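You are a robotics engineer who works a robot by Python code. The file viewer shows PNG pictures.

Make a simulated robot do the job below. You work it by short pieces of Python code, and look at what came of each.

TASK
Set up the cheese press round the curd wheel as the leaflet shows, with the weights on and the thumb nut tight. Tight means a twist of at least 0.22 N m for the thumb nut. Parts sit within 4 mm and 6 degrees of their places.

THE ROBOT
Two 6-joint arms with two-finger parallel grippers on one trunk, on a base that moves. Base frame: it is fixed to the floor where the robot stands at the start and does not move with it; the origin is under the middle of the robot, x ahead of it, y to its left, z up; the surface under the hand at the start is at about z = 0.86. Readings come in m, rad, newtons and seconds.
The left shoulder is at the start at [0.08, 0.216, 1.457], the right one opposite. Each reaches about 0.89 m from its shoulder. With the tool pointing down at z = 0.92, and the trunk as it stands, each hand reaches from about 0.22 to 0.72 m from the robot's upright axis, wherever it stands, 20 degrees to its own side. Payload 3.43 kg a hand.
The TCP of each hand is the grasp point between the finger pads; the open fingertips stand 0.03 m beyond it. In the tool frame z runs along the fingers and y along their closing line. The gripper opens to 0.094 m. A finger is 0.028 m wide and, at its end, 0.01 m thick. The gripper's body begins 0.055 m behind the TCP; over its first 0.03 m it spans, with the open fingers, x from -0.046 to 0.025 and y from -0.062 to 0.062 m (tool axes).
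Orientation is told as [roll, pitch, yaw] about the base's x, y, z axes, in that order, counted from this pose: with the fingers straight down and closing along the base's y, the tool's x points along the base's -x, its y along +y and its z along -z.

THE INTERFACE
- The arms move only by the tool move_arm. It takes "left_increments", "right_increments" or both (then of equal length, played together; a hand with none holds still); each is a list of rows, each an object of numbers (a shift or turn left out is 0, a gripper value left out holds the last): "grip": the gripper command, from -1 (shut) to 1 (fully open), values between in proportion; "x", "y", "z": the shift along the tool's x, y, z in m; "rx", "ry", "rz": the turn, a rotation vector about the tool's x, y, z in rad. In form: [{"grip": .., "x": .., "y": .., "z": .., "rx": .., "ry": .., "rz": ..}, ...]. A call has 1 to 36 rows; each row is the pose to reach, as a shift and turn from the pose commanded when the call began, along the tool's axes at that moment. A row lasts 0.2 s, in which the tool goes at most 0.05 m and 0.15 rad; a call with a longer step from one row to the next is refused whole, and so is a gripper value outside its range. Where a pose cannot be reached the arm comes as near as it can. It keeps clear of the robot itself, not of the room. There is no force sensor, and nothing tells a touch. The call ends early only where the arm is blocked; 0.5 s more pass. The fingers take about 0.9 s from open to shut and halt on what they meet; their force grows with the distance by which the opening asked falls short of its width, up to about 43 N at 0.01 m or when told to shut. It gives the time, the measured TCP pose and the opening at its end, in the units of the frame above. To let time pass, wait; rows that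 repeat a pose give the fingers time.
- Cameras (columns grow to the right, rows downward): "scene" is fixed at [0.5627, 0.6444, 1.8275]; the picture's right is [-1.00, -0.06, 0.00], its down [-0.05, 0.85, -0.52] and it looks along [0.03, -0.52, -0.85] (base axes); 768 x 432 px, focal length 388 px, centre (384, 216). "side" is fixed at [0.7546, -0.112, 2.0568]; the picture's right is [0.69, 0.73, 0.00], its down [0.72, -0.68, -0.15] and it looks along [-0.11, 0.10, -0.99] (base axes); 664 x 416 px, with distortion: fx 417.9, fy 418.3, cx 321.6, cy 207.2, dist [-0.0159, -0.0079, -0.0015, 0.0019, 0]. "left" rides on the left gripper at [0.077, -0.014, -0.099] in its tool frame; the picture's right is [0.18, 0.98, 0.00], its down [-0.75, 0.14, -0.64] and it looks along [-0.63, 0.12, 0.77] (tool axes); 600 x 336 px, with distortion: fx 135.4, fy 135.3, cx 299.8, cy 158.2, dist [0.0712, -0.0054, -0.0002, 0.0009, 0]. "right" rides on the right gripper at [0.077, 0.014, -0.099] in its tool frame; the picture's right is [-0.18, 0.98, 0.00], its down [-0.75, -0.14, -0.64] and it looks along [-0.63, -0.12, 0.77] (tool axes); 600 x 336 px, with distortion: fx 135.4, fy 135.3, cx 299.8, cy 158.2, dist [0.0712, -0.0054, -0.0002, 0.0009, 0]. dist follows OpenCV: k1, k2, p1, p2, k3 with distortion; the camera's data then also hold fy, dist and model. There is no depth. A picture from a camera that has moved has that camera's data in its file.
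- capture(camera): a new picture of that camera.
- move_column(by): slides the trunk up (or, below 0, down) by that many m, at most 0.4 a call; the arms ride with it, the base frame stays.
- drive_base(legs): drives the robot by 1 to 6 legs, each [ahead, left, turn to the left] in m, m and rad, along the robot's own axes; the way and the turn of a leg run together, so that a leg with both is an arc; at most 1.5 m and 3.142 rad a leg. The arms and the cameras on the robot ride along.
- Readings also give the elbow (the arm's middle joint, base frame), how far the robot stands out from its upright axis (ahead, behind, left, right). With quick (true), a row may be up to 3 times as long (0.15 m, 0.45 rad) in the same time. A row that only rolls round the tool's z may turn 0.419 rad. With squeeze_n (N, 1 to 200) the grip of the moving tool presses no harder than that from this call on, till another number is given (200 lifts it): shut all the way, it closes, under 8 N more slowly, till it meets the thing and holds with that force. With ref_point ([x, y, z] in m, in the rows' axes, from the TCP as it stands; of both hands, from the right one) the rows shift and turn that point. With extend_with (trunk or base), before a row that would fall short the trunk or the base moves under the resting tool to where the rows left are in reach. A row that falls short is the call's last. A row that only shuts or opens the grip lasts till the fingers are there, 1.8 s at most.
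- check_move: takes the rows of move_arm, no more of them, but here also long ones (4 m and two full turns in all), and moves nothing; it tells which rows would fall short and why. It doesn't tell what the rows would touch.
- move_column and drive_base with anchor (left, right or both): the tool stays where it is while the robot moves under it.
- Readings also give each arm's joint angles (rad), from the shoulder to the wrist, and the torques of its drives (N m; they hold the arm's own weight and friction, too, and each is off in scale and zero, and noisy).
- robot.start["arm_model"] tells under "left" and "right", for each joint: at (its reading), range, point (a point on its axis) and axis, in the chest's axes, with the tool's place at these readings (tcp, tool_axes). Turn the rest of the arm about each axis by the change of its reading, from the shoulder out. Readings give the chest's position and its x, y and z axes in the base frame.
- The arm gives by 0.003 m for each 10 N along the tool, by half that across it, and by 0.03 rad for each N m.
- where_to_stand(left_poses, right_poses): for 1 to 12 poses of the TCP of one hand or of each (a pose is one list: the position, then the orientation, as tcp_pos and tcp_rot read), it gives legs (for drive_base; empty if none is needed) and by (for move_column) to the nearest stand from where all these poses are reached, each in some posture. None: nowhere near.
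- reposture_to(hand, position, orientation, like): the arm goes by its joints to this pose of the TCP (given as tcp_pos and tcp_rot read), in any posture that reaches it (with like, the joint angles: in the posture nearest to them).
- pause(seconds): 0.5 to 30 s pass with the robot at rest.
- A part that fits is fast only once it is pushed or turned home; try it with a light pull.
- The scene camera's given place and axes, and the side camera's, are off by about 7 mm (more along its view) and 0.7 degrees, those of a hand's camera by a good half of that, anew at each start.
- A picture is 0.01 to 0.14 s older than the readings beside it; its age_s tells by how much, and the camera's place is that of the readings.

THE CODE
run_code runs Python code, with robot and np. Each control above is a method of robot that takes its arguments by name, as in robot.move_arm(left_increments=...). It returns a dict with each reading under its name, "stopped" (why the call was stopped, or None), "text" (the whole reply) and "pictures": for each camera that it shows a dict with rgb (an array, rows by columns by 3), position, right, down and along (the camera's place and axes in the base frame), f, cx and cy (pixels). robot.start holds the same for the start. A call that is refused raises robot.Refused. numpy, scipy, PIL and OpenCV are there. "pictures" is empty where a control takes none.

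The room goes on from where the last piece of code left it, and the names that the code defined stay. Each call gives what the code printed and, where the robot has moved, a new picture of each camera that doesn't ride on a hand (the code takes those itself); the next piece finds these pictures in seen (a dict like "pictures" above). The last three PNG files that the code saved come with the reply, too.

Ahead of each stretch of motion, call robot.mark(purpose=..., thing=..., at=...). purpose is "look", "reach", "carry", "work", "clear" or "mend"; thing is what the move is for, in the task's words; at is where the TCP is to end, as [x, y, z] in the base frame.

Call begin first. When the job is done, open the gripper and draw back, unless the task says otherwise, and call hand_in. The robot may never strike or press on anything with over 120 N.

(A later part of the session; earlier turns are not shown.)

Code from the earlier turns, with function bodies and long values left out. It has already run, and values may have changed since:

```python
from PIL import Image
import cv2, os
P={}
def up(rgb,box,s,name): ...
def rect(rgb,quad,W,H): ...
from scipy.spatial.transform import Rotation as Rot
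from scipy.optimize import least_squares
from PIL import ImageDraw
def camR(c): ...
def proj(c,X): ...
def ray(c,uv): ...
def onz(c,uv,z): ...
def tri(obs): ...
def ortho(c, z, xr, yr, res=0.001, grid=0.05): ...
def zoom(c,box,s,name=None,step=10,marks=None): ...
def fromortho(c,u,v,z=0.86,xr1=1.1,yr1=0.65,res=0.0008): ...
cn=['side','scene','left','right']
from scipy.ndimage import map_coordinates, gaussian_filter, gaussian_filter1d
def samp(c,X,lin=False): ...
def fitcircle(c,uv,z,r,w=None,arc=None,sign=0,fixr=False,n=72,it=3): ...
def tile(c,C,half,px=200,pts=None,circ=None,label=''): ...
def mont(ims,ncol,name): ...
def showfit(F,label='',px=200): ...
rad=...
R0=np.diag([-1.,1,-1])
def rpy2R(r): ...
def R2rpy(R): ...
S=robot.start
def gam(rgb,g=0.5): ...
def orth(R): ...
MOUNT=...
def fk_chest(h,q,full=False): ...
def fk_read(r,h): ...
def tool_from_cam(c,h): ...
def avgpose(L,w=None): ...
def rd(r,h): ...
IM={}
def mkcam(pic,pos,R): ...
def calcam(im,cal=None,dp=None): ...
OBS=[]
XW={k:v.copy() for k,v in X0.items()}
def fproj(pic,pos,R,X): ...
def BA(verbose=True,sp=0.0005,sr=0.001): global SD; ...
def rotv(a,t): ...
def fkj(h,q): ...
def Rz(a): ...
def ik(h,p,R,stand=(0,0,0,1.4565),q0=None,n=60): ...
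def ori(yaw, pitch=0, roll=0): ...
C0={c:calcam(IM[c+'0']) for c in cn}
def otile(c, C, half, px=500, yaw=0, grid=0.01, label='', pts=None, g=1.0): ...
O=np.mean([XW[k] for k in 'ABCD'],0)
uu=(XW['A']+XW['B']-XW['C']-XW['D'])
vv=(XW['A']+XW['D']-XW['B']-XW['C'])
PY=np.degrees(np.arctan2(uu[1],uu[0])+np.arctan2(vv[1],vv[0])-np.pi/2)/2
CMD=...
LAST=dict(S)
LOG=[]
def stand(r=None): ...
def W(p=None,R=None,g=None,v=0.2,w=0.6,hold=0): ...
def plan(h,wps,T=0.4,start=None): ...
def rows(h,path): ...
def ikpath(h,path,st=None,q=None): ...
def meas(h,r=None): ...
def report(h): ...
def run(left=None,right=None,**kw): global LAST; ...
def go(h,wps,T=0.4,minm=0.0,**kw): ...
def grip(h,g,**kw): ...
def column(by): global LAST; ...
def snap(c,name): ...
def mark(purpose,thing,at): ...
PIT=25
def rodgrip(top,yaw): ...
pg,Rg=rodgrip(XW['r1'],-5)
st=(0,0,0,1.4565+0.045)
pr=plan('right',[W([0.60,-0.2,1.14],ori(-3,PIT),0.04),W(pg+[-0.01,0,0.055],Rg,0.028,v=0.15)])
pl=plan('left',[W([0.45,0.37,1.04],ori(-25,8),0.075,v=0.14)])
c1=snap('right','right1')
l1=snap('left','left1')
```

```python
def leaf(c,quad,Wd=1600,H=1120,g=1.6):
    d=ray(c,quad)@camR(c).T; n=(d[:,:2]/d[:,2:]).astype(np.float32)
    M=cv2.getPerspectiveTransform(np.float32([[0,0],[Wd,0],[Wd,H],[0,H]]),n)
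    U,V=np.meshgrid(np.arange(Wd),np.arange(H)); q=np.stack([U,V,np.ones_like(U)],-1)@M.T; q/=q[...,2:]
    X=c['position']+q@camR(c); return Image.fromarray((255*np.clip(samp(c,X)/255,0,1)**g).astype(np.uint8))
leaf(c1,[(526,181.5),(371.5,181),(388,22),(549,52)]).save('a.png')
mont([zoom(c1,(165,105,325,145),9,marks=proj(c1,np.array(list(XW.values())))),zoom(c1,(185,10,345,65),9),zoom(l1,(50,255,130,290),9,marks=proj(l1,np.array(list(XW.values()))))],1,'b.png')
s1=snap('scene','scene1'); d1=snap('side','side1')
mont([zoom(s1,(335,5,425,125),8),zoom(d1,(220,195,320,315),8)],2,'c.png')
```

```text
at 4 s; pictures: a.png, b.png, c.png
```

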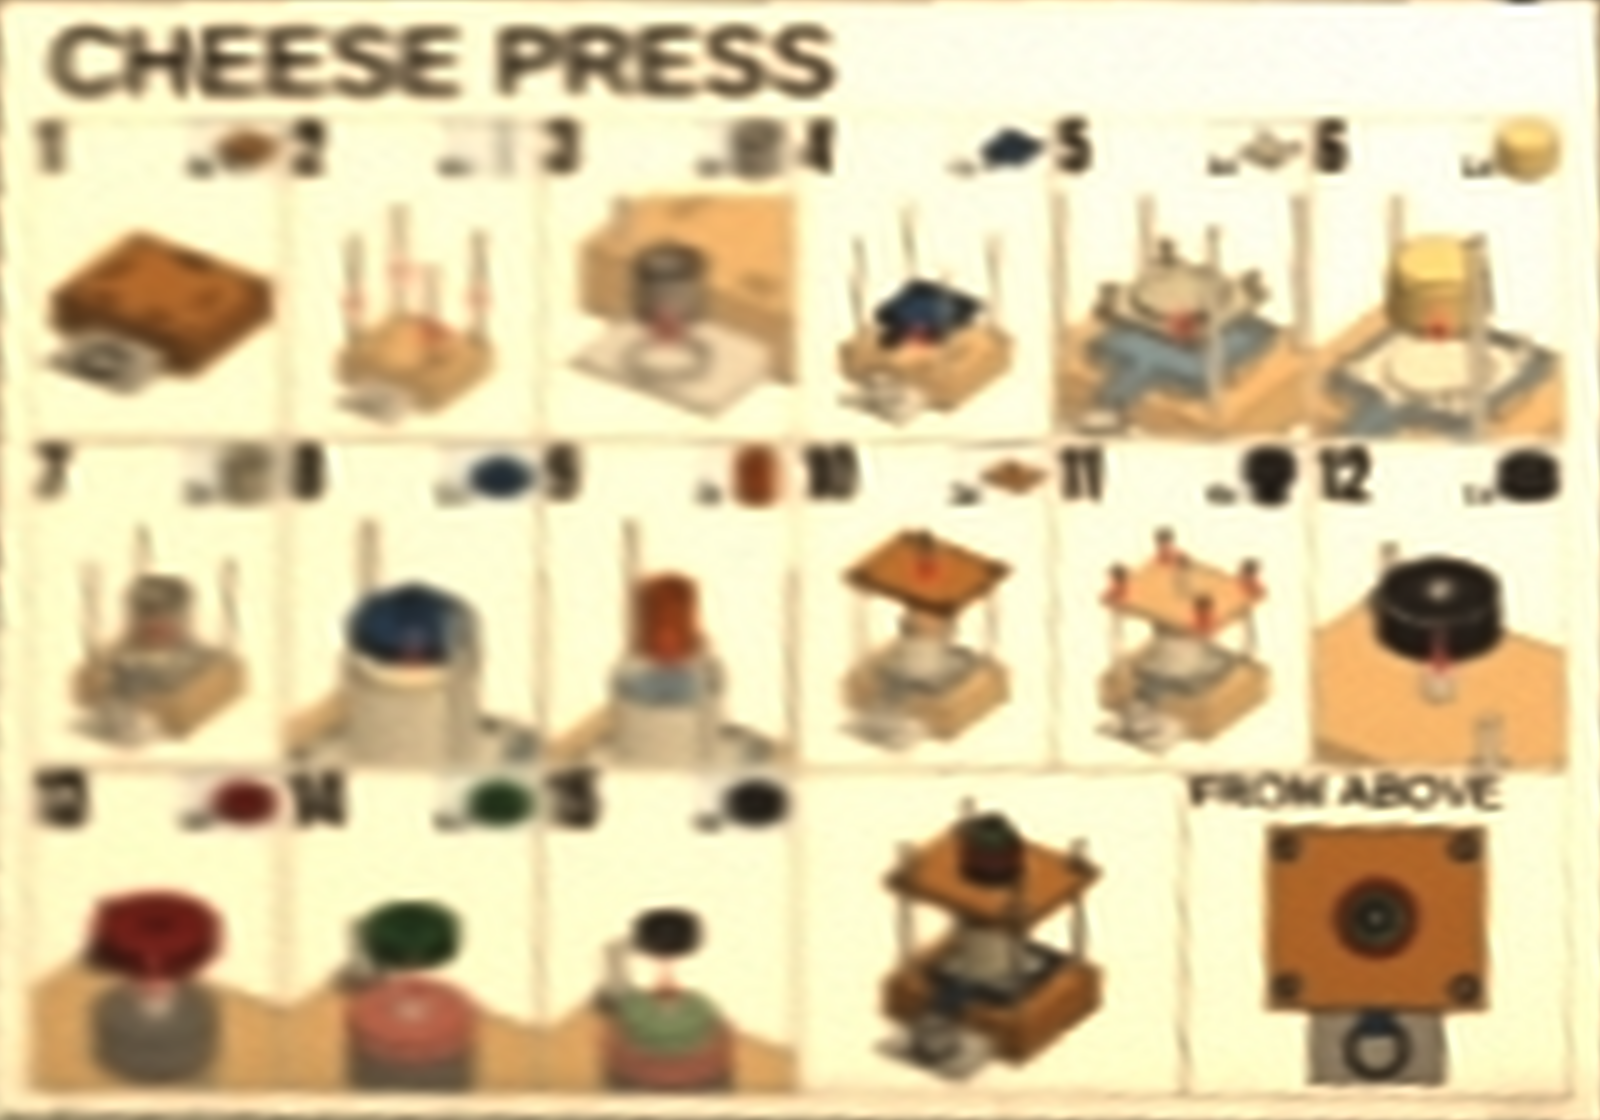

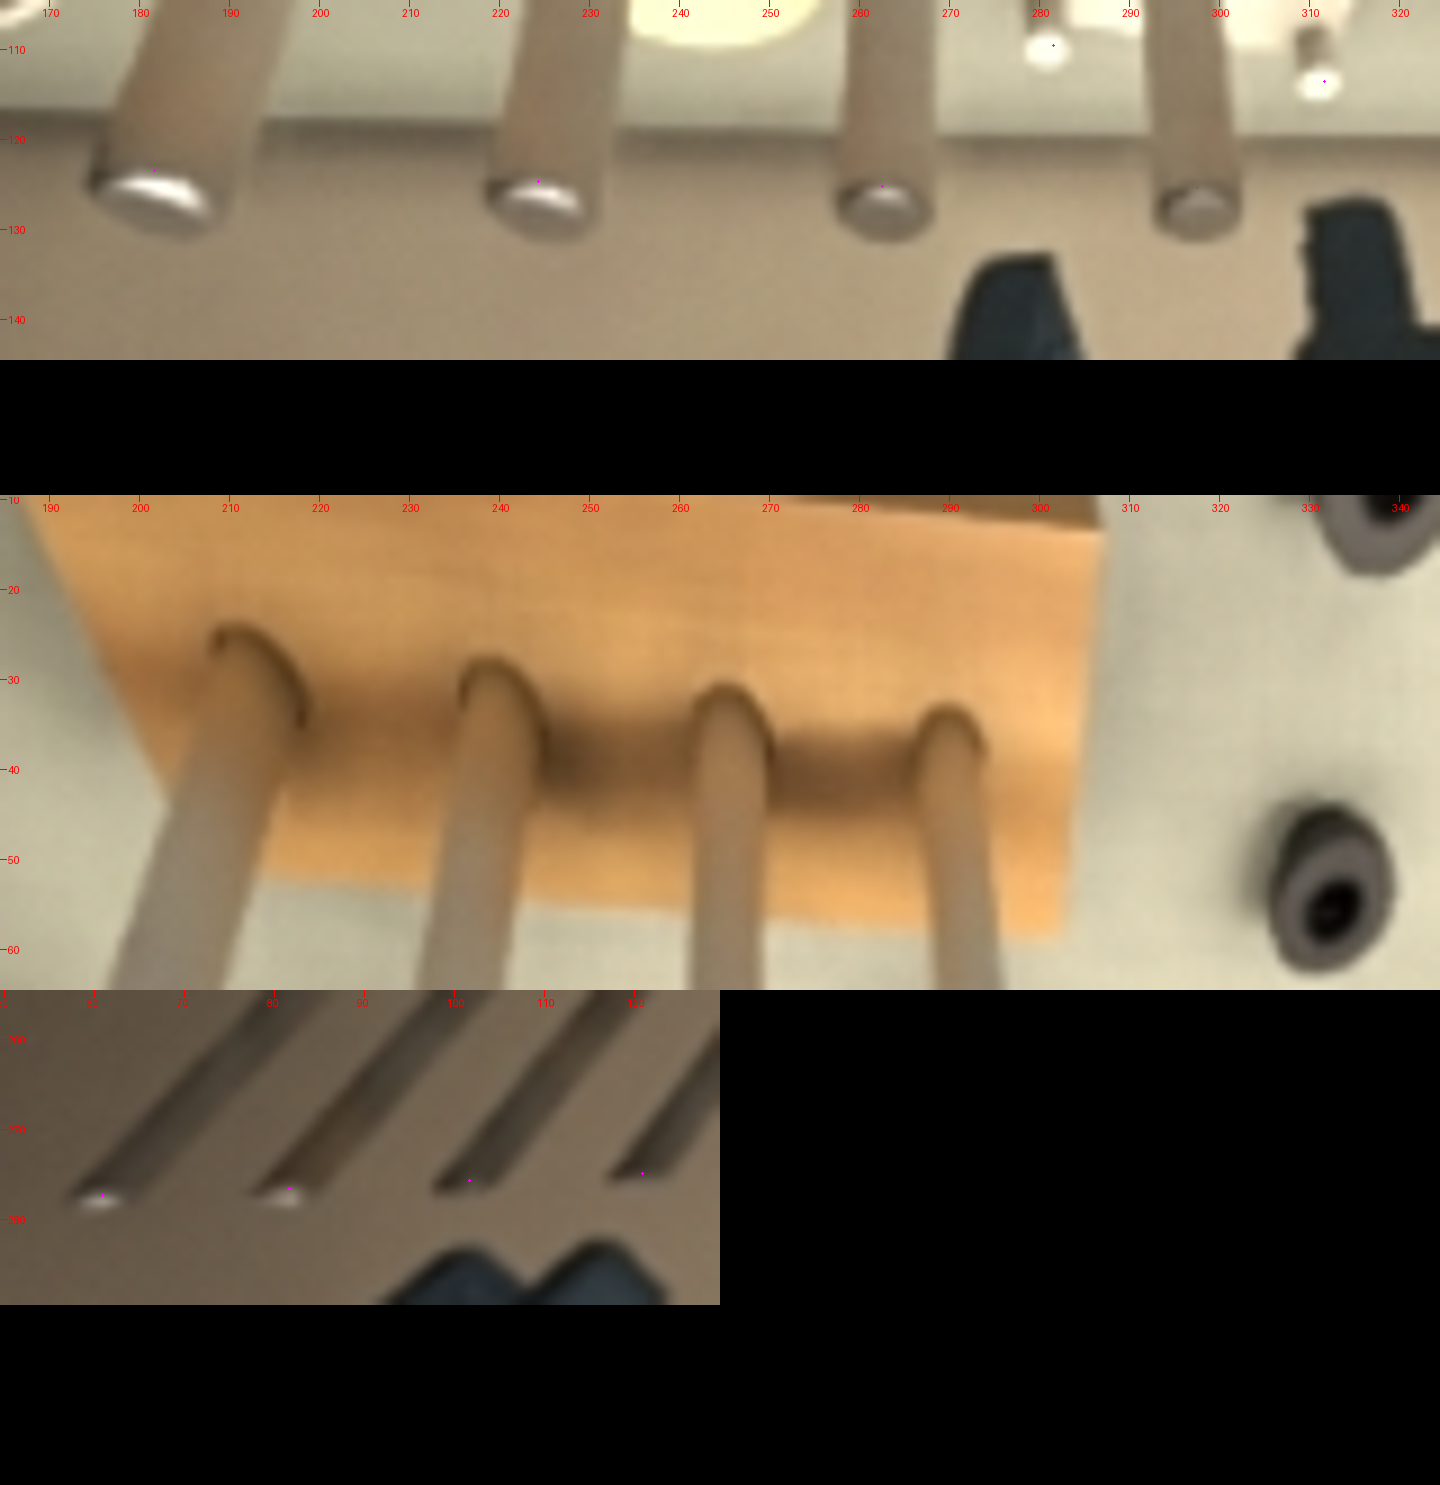

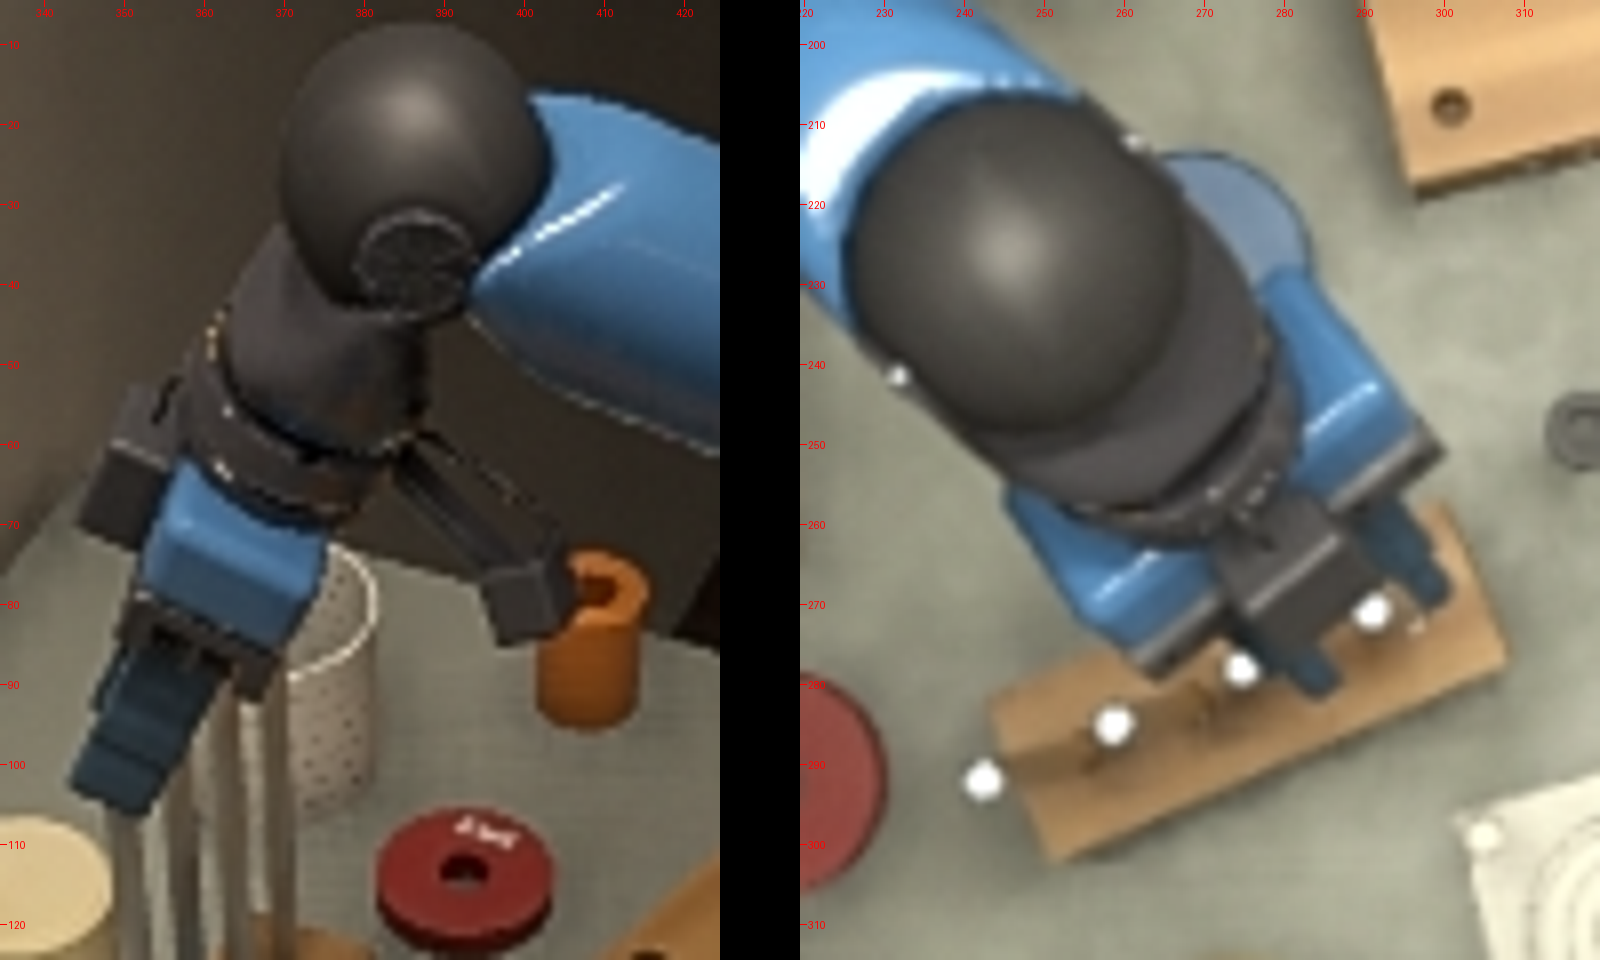

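```python
RAD=dict(rad); RAD.update(orange=.0116,foll=.044,curd=.040,mould=.0468,cup=.0236,p1=.006,p4=.006,b1=.0097,b2=.0097,b3=.0097,b4=.0097,r1=.006,r2=.006,r3=.006,r4=.006)
HOLES=set('A B C D u1 u2 u3 u4 orange'.split())
PEND={}
def tryobs(name,keys,px=150):
    c=calcam(IM[name]); ims=[]
    for k in keys.split():
        X=XW[k]; F=fitcircle(c,X,X[2],RAD[k],sign=1 if k in HOLES else 0); PEND[name,k]=F
        d=(F['C']-X)*1e3; ims.append(showfit(F,'%s %s\n%.1f %.1f'%(name,k,d[0],d[1]),px))
    return ims
def accept(name,keys,s=0.25):
    for k in keys.split(): OBS.append((name,k,PEND[name,k]['uv'],s))
def drop(name,keys):
    OBS[:]=[o for o in OBS if not(o[0]==name and o[1] in keys.split())]
ims=tryobs('right1','u4 mould curd p1 p2 p3 p4')+tryobs('left1','B C b1 b4 cup green u1 nut black red mould foll ring')+tryobs('scene1','A B C D b1 b2 b3 b4 black ring')+tryobs('side1','A B C D b1 b2 b3 b4 r1 r2 r3 r4 ring')+tryobs('side0','r1 r2 r3 r4')
mont(ims,10,'a.png')
```

```text
at 4 s; pictures: a.png
```

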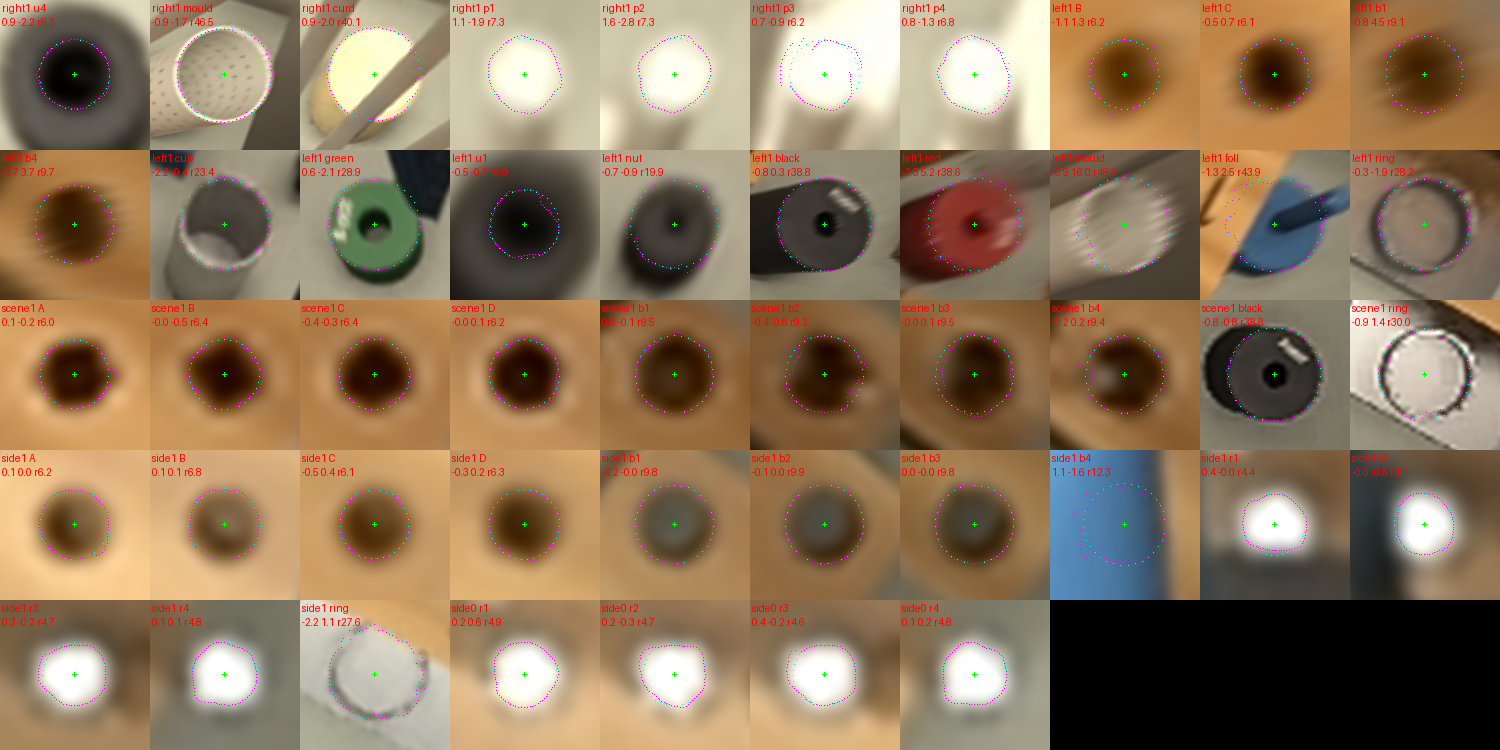

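```python
accept('right1','u4 mould curd p1 p2 p4',0.3); accept('right1','p3',0.5)
accept('left1','B C b1 b4 cup green u1 black',0.3); accept('left1','nut red ring',0.5)
accept('scene1','C b2 black',0.25); accept('scene1','ring',0.5)
drop('scene0','r1 r2 r3 r4'); drop('side0','r1 r2 r3 r4 green'); accept('side0','r1 r2 r3 r4',0.25)
for k,uv in zip(['r1','r2','r3','r4'],[(297.6,128.0),(262.9,127.9),(224.8,127.7),(182.2,127.2)]): OBS.append(('right1',k,np.array(uv),0.5))
for k,uv in zip(['r1','r2','r3','r4'],[(120.6,275.7),(101.4,276.6),(81.3,277.6),(60.8,278.2)]): OBS.append(('left1',k,np.array(uv),0.6))
o=BA()
for k in XW: print(k,XW[k],SD[k]*1e3)
def rodedges(c,p0,p1,r=0.006,n=30,w=0.004):
    # silhouette edge points (pixels) of a cylinder from p0 to p1
    p0=np.array(p0);p1=np.array(p1);a=(p1-p0)/np.linalg.norm(p1-p0); out=[]
    for t in np.linspace(0,1,n):
        X=p0+(p1-p0)*t; nn=np.cross(a,X-c['position']); nn/=np.linalg.norm(nn); e=[]
        for sg in (-1,1):
            s=np.linspace(-w,w,41); I=np.mean([samp(c,X+a*da+sg*nn*(r+s)[:,None]) for da in (-.002,0,.002)],0)
            g=np.linalg.norm(gaussian_filter1d(I,1.5,axis=0,order=1),axis=1); j=int(np.clip(g.argmax(),1,39))
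            den=g[j-1]-2*g[j]+g[j+1]; dj=np.clip(0.5*(g[j-1]-g[j+1])/den,-1,1) if abs(den)>1e-9 else 0
            e.append(sg*(r+s[j]+dj*(s[1]-s[0])))
        out.append((t,(e[0]+e[1])/2,e[1]-e[0]))
    return np.array(out),nn
def strip(c,p0,p1,half=0.02,res=0.00025,r=0.006,label='',g=1.0):
    # view of the plane through the axis p0-p1 that faces the camera
    p0=np.array(p0);p1=np.array(p1);L=np.linalg.norm(p1-p0);a=(p1-p0)/L; nn=np.cross(a,p0-c['position']); nn/=np.linalg.norm(nn)
    T,Sg=np.meshgrid(np.arange(0,L,res),np.arange(-half,half,res),indexing='ij')
    im=Image.fromarray((255*np.clip(samp(c,p0+T[...,None]*a+Sg[...,None]*nn)/255,0,1)**g).astype(np.uint8)); d=ImageDraw.Draw(im)
    for t in np.arange(0,L,0.005):
        for s in (-r,r): d.point(((s+half)/res,t/res),fill=(255,0,255))
    for t in np.arange(0,L,0.01): d.text((0,t/res-5),'%.0f-'%((p0+a*t)[2]*1e3),fill=(255,0,0))
    d.text((30,2),label+'\n%.2f %.2f'%tuple(nn[:2]),fill=(255,0,0)); return im
ims=[]
for nme in ['right1','left1','scene0']:
    c=calcam(IM[nme])
    for k in ['r1','r2','r3','r4']:
        X=XW[k]; ims.append(strip(c,[X[0],X[1],1.11],[X[0],X[1],0.87],half=0.016,label=nme+k))
mont(ims,12,'a.png')
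```

```text
left0 rms 0.16 
left1 rms 0.13 
right0 rms 0.13 
right1 rms 0.16 
scene0 rms 0.15 
scene1 rms 0.21 
side0 rms 0.21 
left gripper rms 0.35
right gripper rms 0.55
side [ 2.7675 -2.2113  3.4913  3.0968 -4.7451  2.6469] +- [3.073  2.8004 1.9545 2.9974 2.0241 1.364 ]
scene [ 4.4061 -5.4711 -3.8744 -6.0416  8.2856  2.4378] +- [2.5728 1.6952 2.8073 2.1642 2.2956 1.5993]
left [-1.3969 -1.8348  6.1763  3.6204 -1.1493 -3.9863] +- [0.4641 0.2249 0.9107 1.742  1.14   1.0113]
right [ 2.3457  2.8507  1.0346 -0.1101 -1.3401  5.2872] +- [0.4929 0.2704 0.914  2.0609 1.5909 1.1573]
A [0.6825 0.112  0.9163] [0.8417 0.6333 1.0489]
B [ 0.5997 -0.0362  0.9163] [0.6746 0.4558 1.0268]
C [0.4812 0.0301 0.9162] [0.6007 0.4672 1.0295]
D [0.5639 0.1785 0.9163] [0.7232 0.5029 1.0453]
b1 [ 0.5243 -0.3171  0.873 ] [0.7962 0.7441 1.1858]
b2 [ 0.4238 -0.4539  0.873 ] [0.8112 1.0468 1.1982]
b3 [ 0.314  -0.3729  0.873 ] [1.0026 1.1109 1.199 ]
b4 [ 0.415  -0.2364  0.873 ] [0.6749 0.5865 1.1772]
green [0.5696 0.4717 0.8732] [0.9307 0.8546 1.3466]
red [ 0.6054 -0.3689  0.8735] [1.0527 1.2469 1.5978]
black [ 0.4315 -0.0843  0.8893] [0.6481 0.552  1.0825]
nut [0.7084 0.2132 0.8727] [1.1012 0.783  1.5606]
u1 [0.5811 0.2547 0.8821] [0.8348 0.6219 1.1469]
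u2 [0.7292 0.0522 0.8821] [1.037  0.8193 1.1516]
u3 [ 0.7108 -0.0774  0.8821] [1.0241 0.8027 1.1534]
u4 [ 0.7779 -0.0903  0.882 ] [0.9764 0.6737 1.1499]
cup [0.5246 0.321  0.9022] [0.7843 0.6221 1.2861]
orange [ 0.5563 -0.5003  0.9182] [0.9339 1.1939 1.3401]
mould [ 0.6959 -0.4542  0.9444] [0.9599 1.397  1.6013]
curd [ 0.7892 -0.3175  0.9047] [1.0624 0.9945 1.6469]
foll [ 0.5728 -0.1414  0.8691] [0.7571 0.8043 1.2418]
knob [ 0.5726 -0.141   0.8954] [0.8282 1.0946 1.3274]
ring [0.4713 0.1339 0.8704] [0.7653 0.8348 1.8408]
p1 [ 0.9169 -0.1606  0.8895] [1.5054 0.9615 1.2755]
p2 [ 0.8722 -0.2431  0.8895] [1.2166 0.9236 1.2706]
p3 [ 0.789  -0.1987  0.8895] [1.0705 0.852  1.2667]
p4 [ 0.8337 -0.1155  0.8895] [1.1853 0.7995 1.2718]
r1 [ 0.7151 -0.1634  1.0936] [0.9502 0.6951 1.0426]
r2 [ 0.7019 -0.2016  1.0936] [0.9358 0.742  1.0435]
r3 [ 0.6885 -0.2394  1.0936] [0.9061 0.8055 1.044 ]
r4 [ 0.6747 -0.2765  1.0936] [0.8741 0.8823 1.0447]
drain [ 0.8527 -0.1821  0.871 ] [1.622  1.6937 2.0683]
at 4 s; pictures: a.png
```

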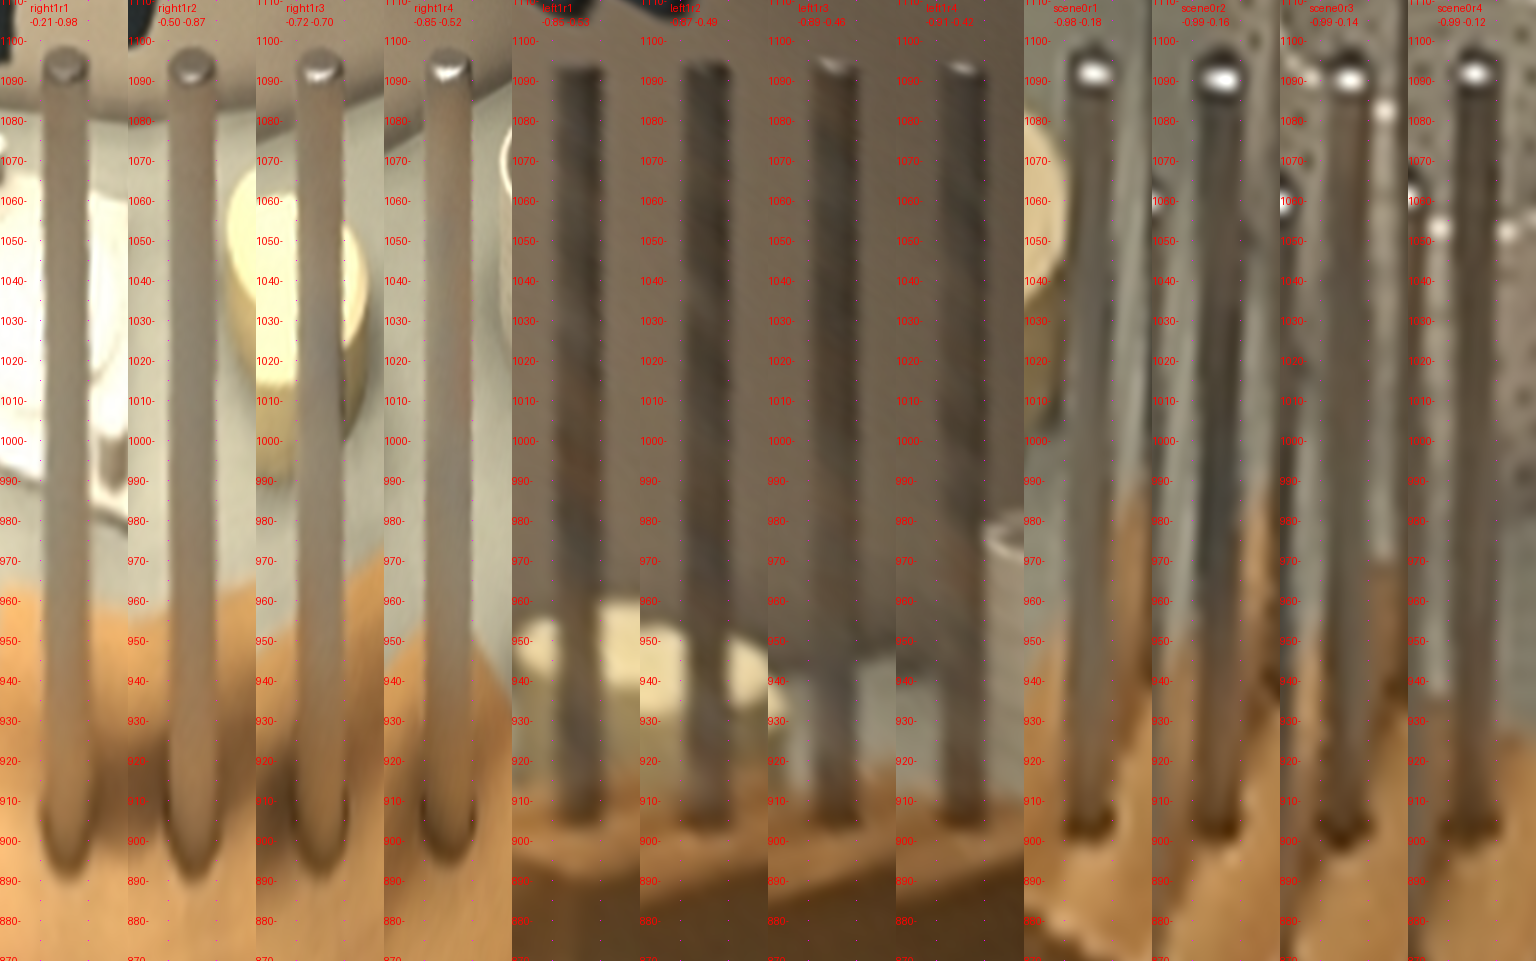

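```python
O=np.mean([XW[k] for k in 'ABCD'],0)
top=XW['r1']+[0,-0.0002,0]
pg,Rg=rodgrip(top,-5)
mark('reach','first post',pg)
go('right',[W(pg+[0,0,0.025],Rg,0.026,v=0.1),W(pg,v=0.06)])
c=snap('right','right2'); zoom(c,(200,0,400,200),4,'a.png')
grip('right',0.0)
w=LAST['right_gripper_width']
c=snap('right','right3'); zoom(c,(200,0,400,200),4,'b.png')
assert 0.007<w<0.0135
pa,Ra=rodgrip([*XW['A'][:2],1.163],28)
mark('carry','first post',pa-[0,0,0.05])
go('right',[W(pg+[0,0,0.05],v=0.08),W(pg+[0,0,0.08],v=0.12),W(pa+[0,0,0.012],Ra,v=0.18),W(pa,v=0.05)])
c=snap('right','right4'); s=snap('scene','scene4'); d=snap('side','side4'); l=snap('left','left4')
X=XW['A']
mont([strip(cc,[X[0],X[1],1.17],[X[0],X[1],0.89],half=0.025,label=n) for cc,n in ((c,'right'),(s,'scene'),(l,'left'),(d,'side'))]+[zoom(c,(275,0,315,200),5)],5,'c.png')
```

```text
right t=5.2 tcp [ 0.7106 -0.1641  1.0869] err mm [-0.3 -0.8 -0.7] mrad [0.5 5.  1.3] w 0.0266 tq [-0.06, 20.29, -1.8, 7.64, -0.02, 0.62, 0.0] chest z 1.4998
right t=6.6 tcp [ 0.7106 -0.1639  1.0872] err mm [-0.2 -0.7 -0.4] mrad [ 1.5 -0.4  0.8] w 0.0113 tq [-0.34, 21.62, -1.66, 8.11, -0.04, 0.63, -0.06] chest z 1.4999
right t=10.1 tcp [0.6795 0.1089 1.1576] err mm [ 0.8 -1.2  0.5] mrad [ 4.2  1.1 -0.7] w 0.0113 tq [-0.41, 24.06, -1.7, 8.34, 0.03, 0.79, -0.08] chest z 1.4999
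at 10 s; pictures: scene, side, a.png, b.png, c.png
```

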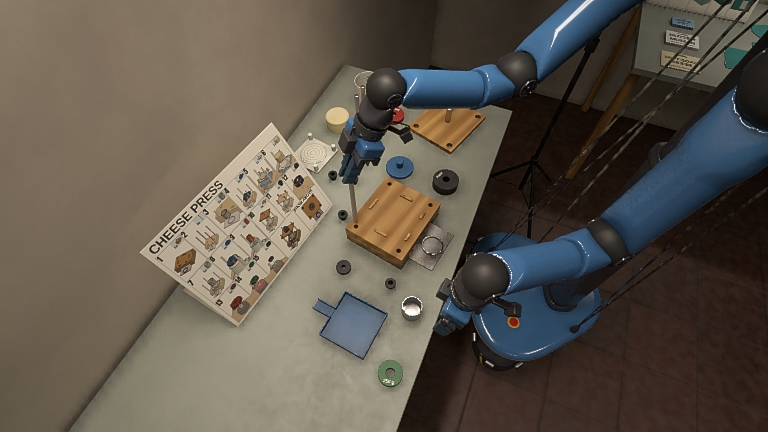

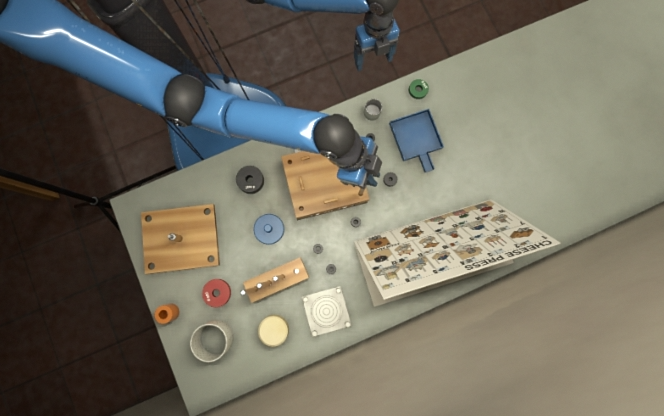

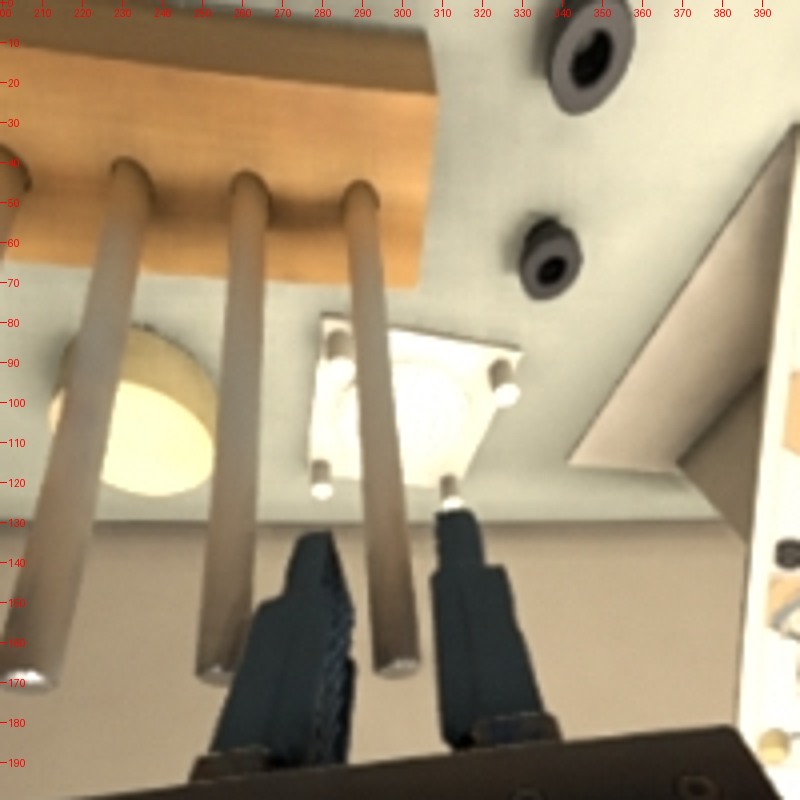

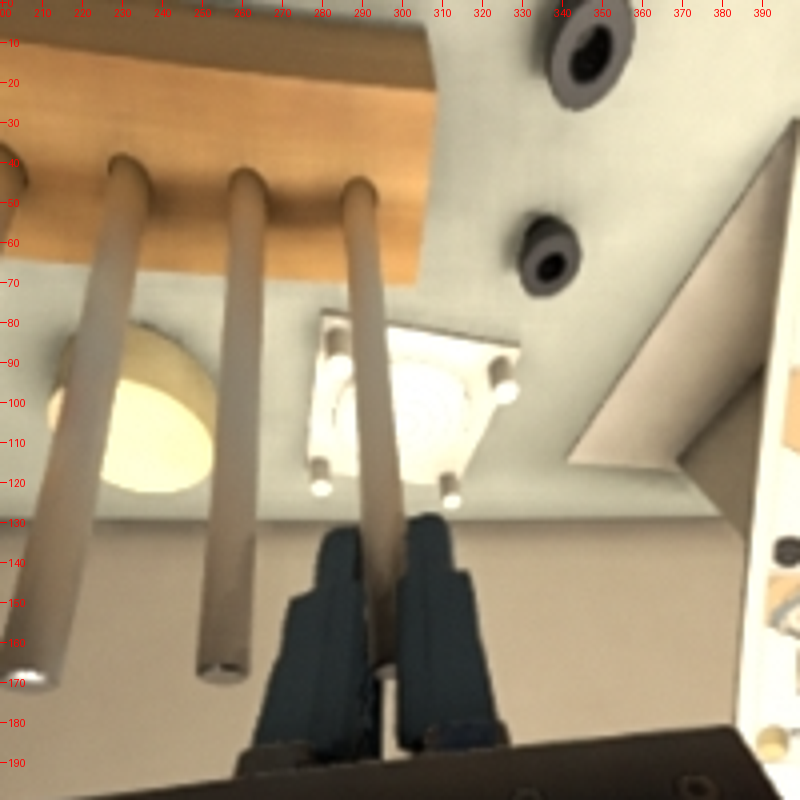

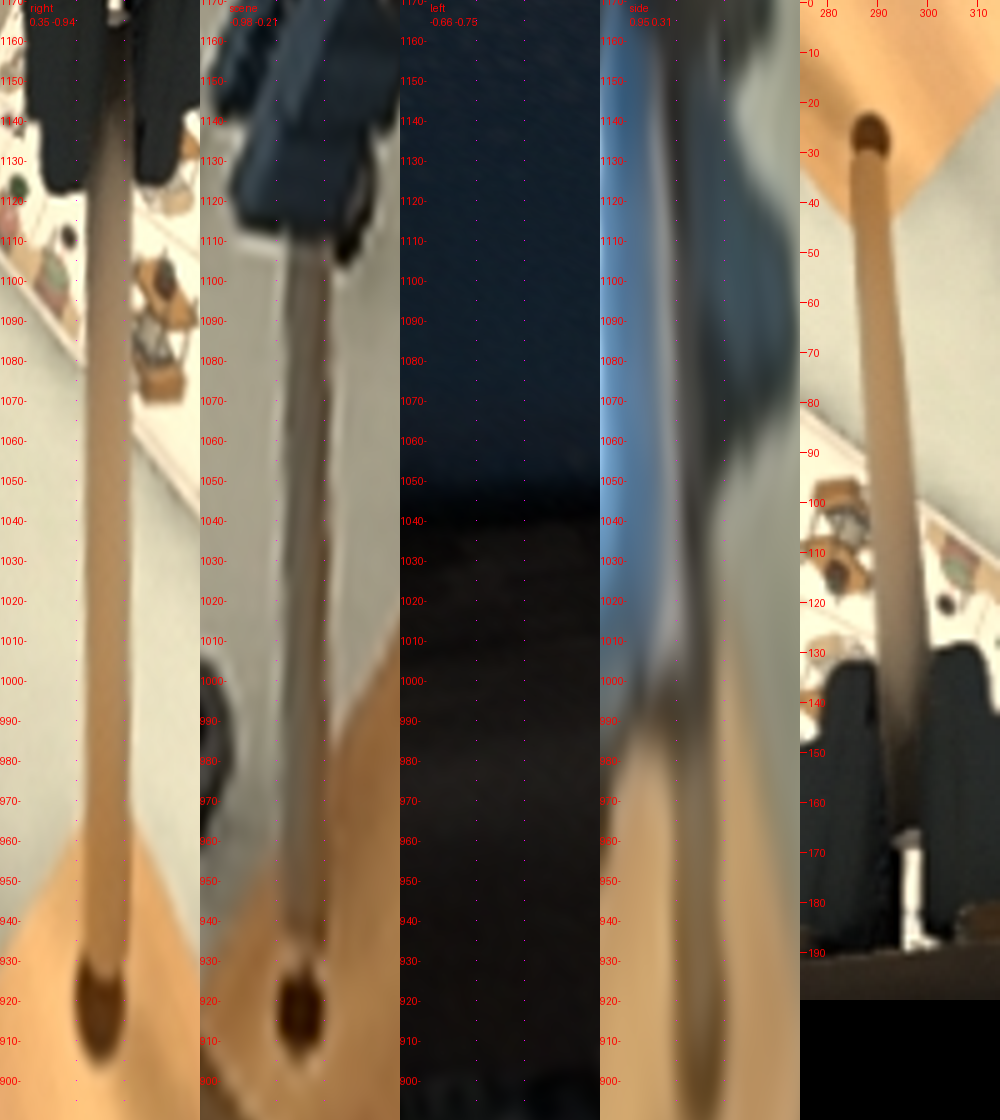

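```python
def rodoff(cams,X,z0=0.945,z1=1.09,hole=True,verbose=True):
    N=[];b=[];sl=[]
    for c in cams:
        E,nn=rodedges(c,[X[0],X[1],z1],[X[0],X[1],z0],r=0.0058,n=40,w=0.0045)
        z=z1+(z0-z1)*E[:,0]; ok=abs(E[:,2]-np.median(E[:,2]))<0.0012
        f=least_squares(lambda p:p[0]+p[1]*(z[ok]-0.9163)-E[ok,1],[0,0],loss='cauchy',f_scale=0.0002,x_scale=[1e-3,1e-2])
        ho=0
        if hole:
            az=np.degrees(np.arctan2(*(c['position']-X)[1::-1]))
            F=fitcircle(c,X,X[2],0.0063,sign=1,arc=(az-105,az+105),w=0.003); ho=(F['C']-X)@nn
        if verbose: print('n',nn[:2],'rod %.2f hole %.2f slope %.1f mrad width %.1f n=%d rms %.2f'%(f.x[0]*1e3,ho*1e3,f.x[1]*1e3,np.median(E[:,2])*1e3,ok.sum(),np.median(abs(f.fun))*1e3))
        N.append(nn[:2]);b.append(f.x[0]-ho);sl.append(f.x[1])
    N=np.array(N); off=np.linalg.lstsq(N,b,rcond=None)[0]; s=np.linalg.lstsq(N,sl,rcond=None)[0]
    if verbose: print('offset mm',off*1e3,'slope mrad',s*1e3)
    return off,s
off,sl=rodoff([c,s],XW['A'])
c3=calcam(IM['right3']);c2=calcam(IM['right2'])
rodoff([c2,calcam(IM['scene0'])],XW['r1'],0.92,1.05,False);rodoff([c3,calcam(IM['scene0'])],XW['r1'],0.92,1.05,False)
mont([strip(cc,[X[0],X[1],0.97],[X[0],X[1],0.895],half=0.02,res=0.0001,label=n) for cc,n in ((c,'right'),(s,'scene'))],2,'a.png')
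zoom(c,(0,0,600,336),2,'b.png',step=50,marks=proj(c,np.array(list(XW.values()))))
```

```text
n [ 0.3536 -0.9354] rod 1.73 hole -0.09 slope 2.0 mrad width 11.6 n=38 rms 0.09
n [-0.9768 -0.2139] rod 0.86 hole -0.03 slope 5.9 mrad width 11.6 n=40 rms 0.16
offset mm [-0.4438 -2.1035] slope mrad [-5.1327 -4.1088]
n [-0.218  -0.9759] rod 1.65 hole 0.00 slope -2.9 mrad width 11.3 n=39 rms 0.08
n [-0.9834 -0.1813] rod 0.17 hole 0.00 slope 0.8 mrad width 11.7 n=25 rms 0.23
offset mm [ 0.1481 -1.7279] slope mrad [-1.4304  3.2716]
n [-0.2178 -0.976 ] rod 1.73 hole 0.00 slope -0.2 mrad width 11.4 n=38 rms 0.08
n [-0.9834 -0.1813] rod 0.17 hole 0.00 slope 0.8 mrad width 11.7 n=25 rms 0.23
offset mm [ 0.1629 -1.8081] slope mrad [-0.9098  0.4486]
at 10 s; pictures: a.png, b.png
```

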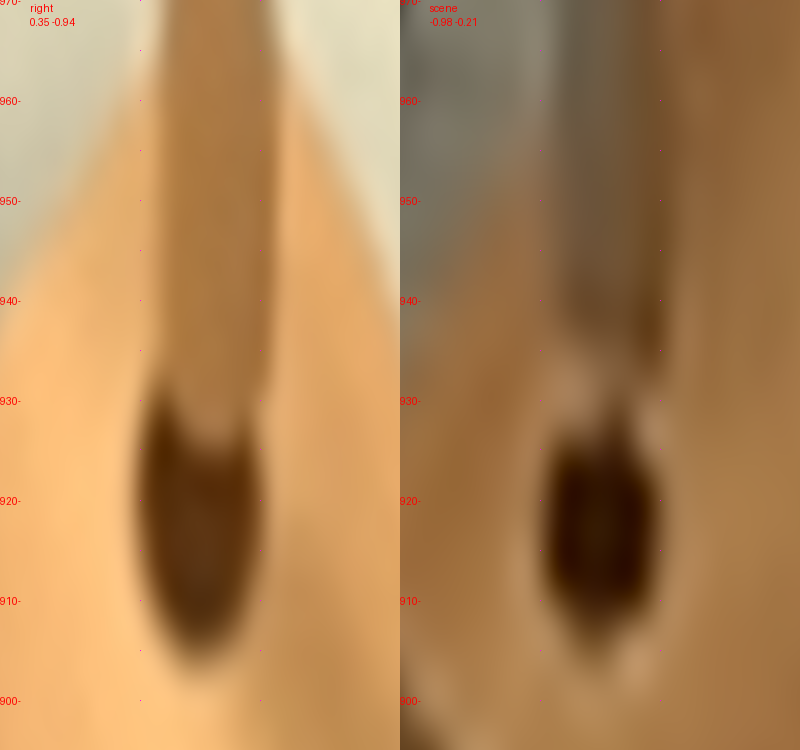

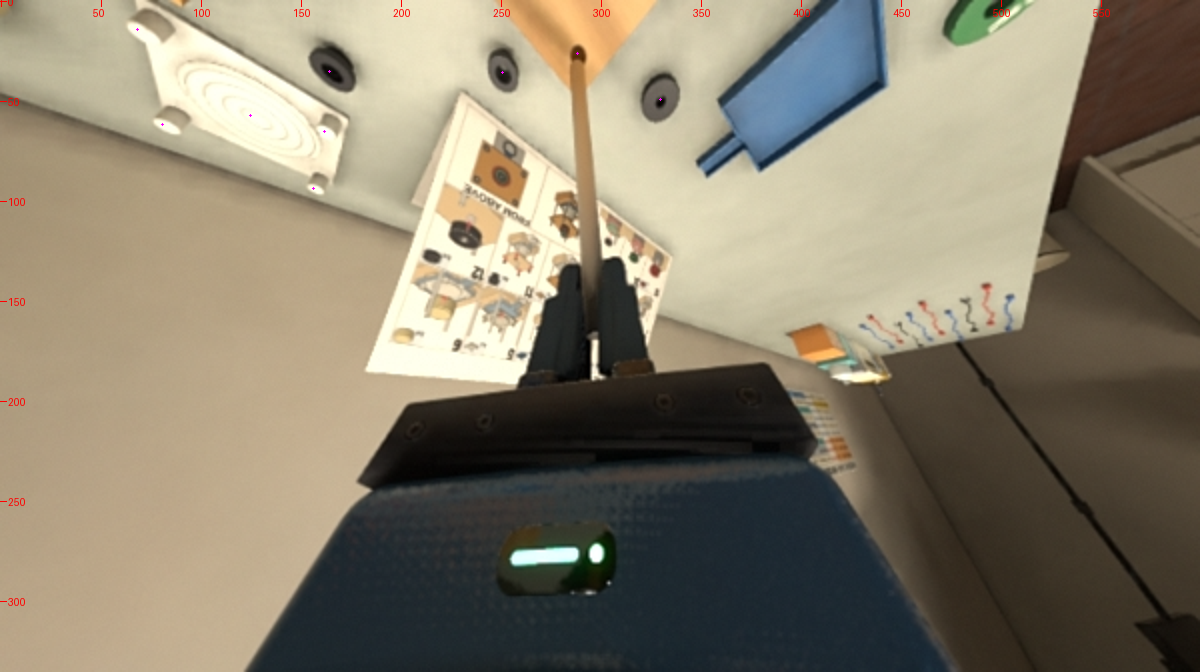

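```python
def corrected(h,X,off,sl,dz,ktilt=1.0):
    # shift by -off at the hole, take out the tilt about the hole's point, lower by dz
    p,R,g=CMD[h]; Rt=Rot.from_rotvec(ktilt*np.array([sl[1],-sl[0],0])).as_matrix()
    Xh=np.array([X[0]+off[0],X[1]+off[1],X[2]])
    return np.array(X)+Rt@(p-Xh)-[0,0,dz],Rt@R
p,R=corrected('right',XW['A'],off,sl,0.017,0.7)
go('right',[W(p,R,v=0.04)])
c=snap('right','right5'); s=snap('scene','scene5')
off,sl=rodoff([c,s],XW['A'],z0=0.935,z1=1.075)
mont([strip(cc,[X[0],X[1],0.97],[X[0],X[1],0.895],half=0.02,res=0.0001,label=n) for cc,n in ((c,'right'),(s,'scene'))],2,'a.png')
```

```text
right t=11.6 tcp [0.6812 0.1122 1.1407] err mm [ 1.2 -0.7  0.7] mrad [-2.  -5.1  1.2] w 0.0113 tq [-0.45, 23.65, -1.7, 8.75, -0.06, 0.66, 0.02] chest z 1.4999
n [ 0.3292 -0.9443] rod 1.21 hole 0.06 slope -7.8 mrad width 11.4 n=36 rms 0.09
n [-0.9768 -0.2139] rod -1.19 hole -0.06 slope 5.6 mrad width 11.7 n=36 rms 0.14
offset mm [ 1.3173 -0.761 ] slope mrad [-7.0546  5.8461]
at 12 s; pictures: scene, side, a.png
```

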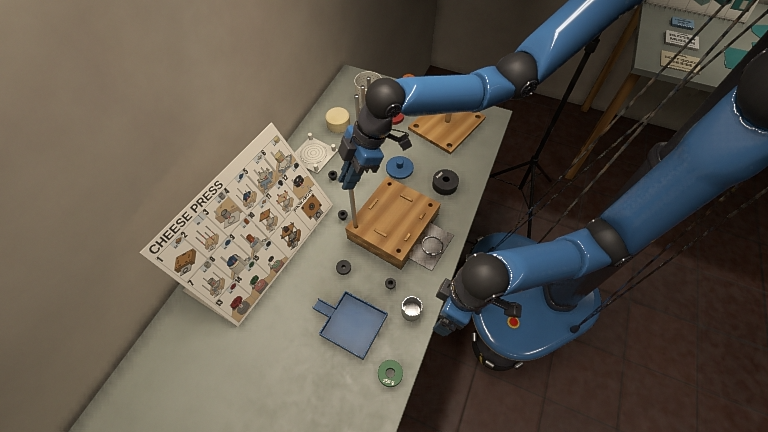

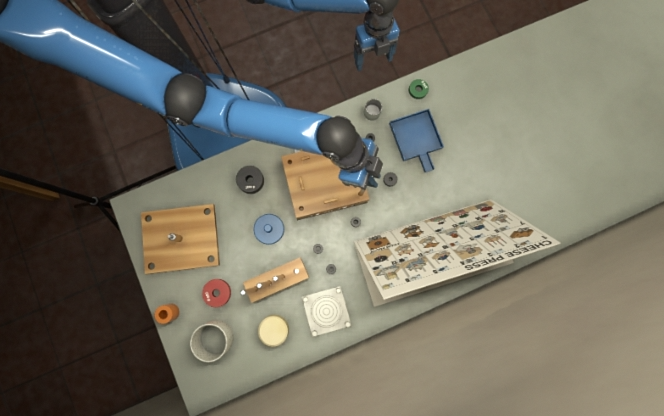

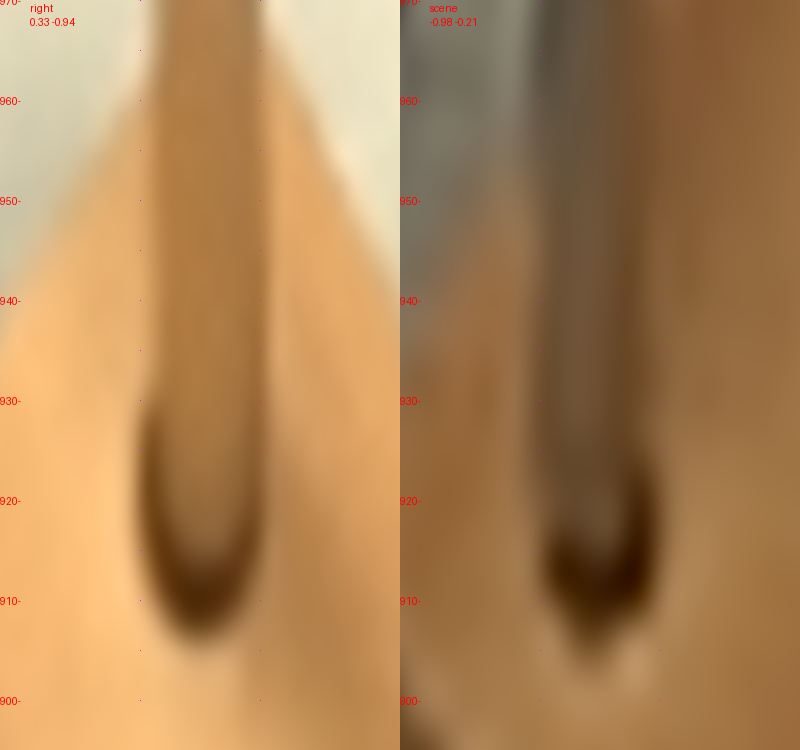

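```python
p=CMD['right'][0]+[-0.0009,0.0005,0]
go('right',[W(p-[0,0,0.003],v=0.015),W(p-[0,0,0.027],v=0.035)])
c=snap('right','right6'); s=snap('scene','scene6')
off,sl=rodoff([c,s],XW['A'],z0=0.93,z1=1.055,hole=False)
mont([strip(cc,[X[0],X[1],1.13],[X[0],X[1],0.895],half=0.025,label=n) for cc,n in ((c,'right'),(s,'scene'))],2,'a.png')
```

```text
right t=13.5 tcp [0.6798 0.1134 1.1138] err mm [0.6 0.1 0.7] mrad [-0.  -5.1  1.5] w 0.0113 tq [-1.3, 23.74, -1.9, 7.79, 0.57, 0.33, 0.05] chest z 1.4999
n [ 0.319  -0.9477] rod -0.53 hole 0.00 slope -6.8 mrad width 11.4 n=36 rms 0.09
n [-0.9768 -0.2139] rod 0.31 hole 0.00 slope 4.7 mrad width 11.7 n=37 rms 0.10
offset mm [-0.4078  0.4266] slope mrad [-5.983   5.1326]
at 13 s; pictures: scene, side, a.png
```

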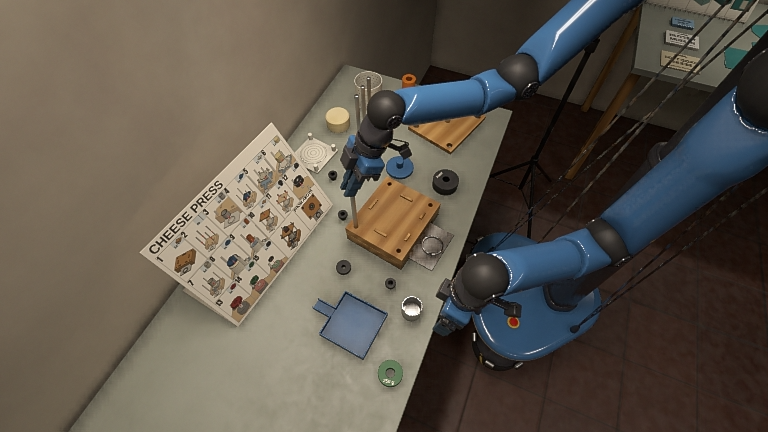

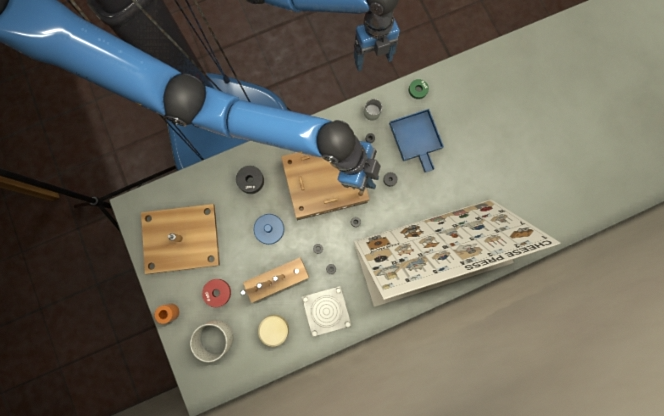

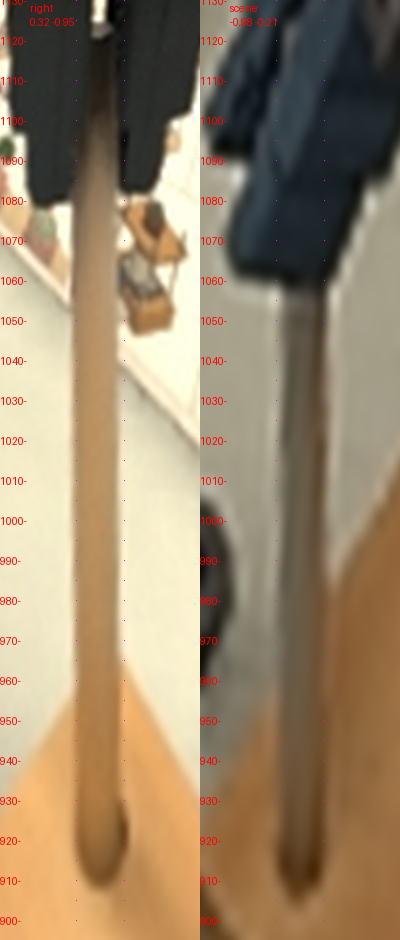

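```python
p=CMD['right'][0]+[0.0011,-0.0011,-0.014]
go('right',[W(p,v=0.025)])
c=snap('right','right7'); s=snap('scene','scene7')
off,sl=rodoff([c,s],XW['A'],z0=0.93,z1=1.04,hole=False)
zoom(c,(270,20,320,190),5,'a.png')
```

```text
right t=14.5 tcp [0.6798 0.1125 1.1098] err mm [-0.4  0.2 10.7] mrad [ 1.9 -1.3 -0.6] w 0.0113 tq [-1.13, 12.18, -1.41, 1.83, 0.6, -0.36, 0.02] chest z 1.4992
n [ 0.3253 -0.9456] rod -0.25 hole 0.00 slope -4.5 mrad width 11.5 n=38 rms 0.09
n [-0.9768 -0.2139] rod 0.15 hole 0.00 slope 2.0 mrad width 11.6 n=36 rms 0.10
offset mm [-0.1934  0.2006] slope mrad [-2.9061  3.8106]
at 15 s; pictures: scene, side, a.png
```

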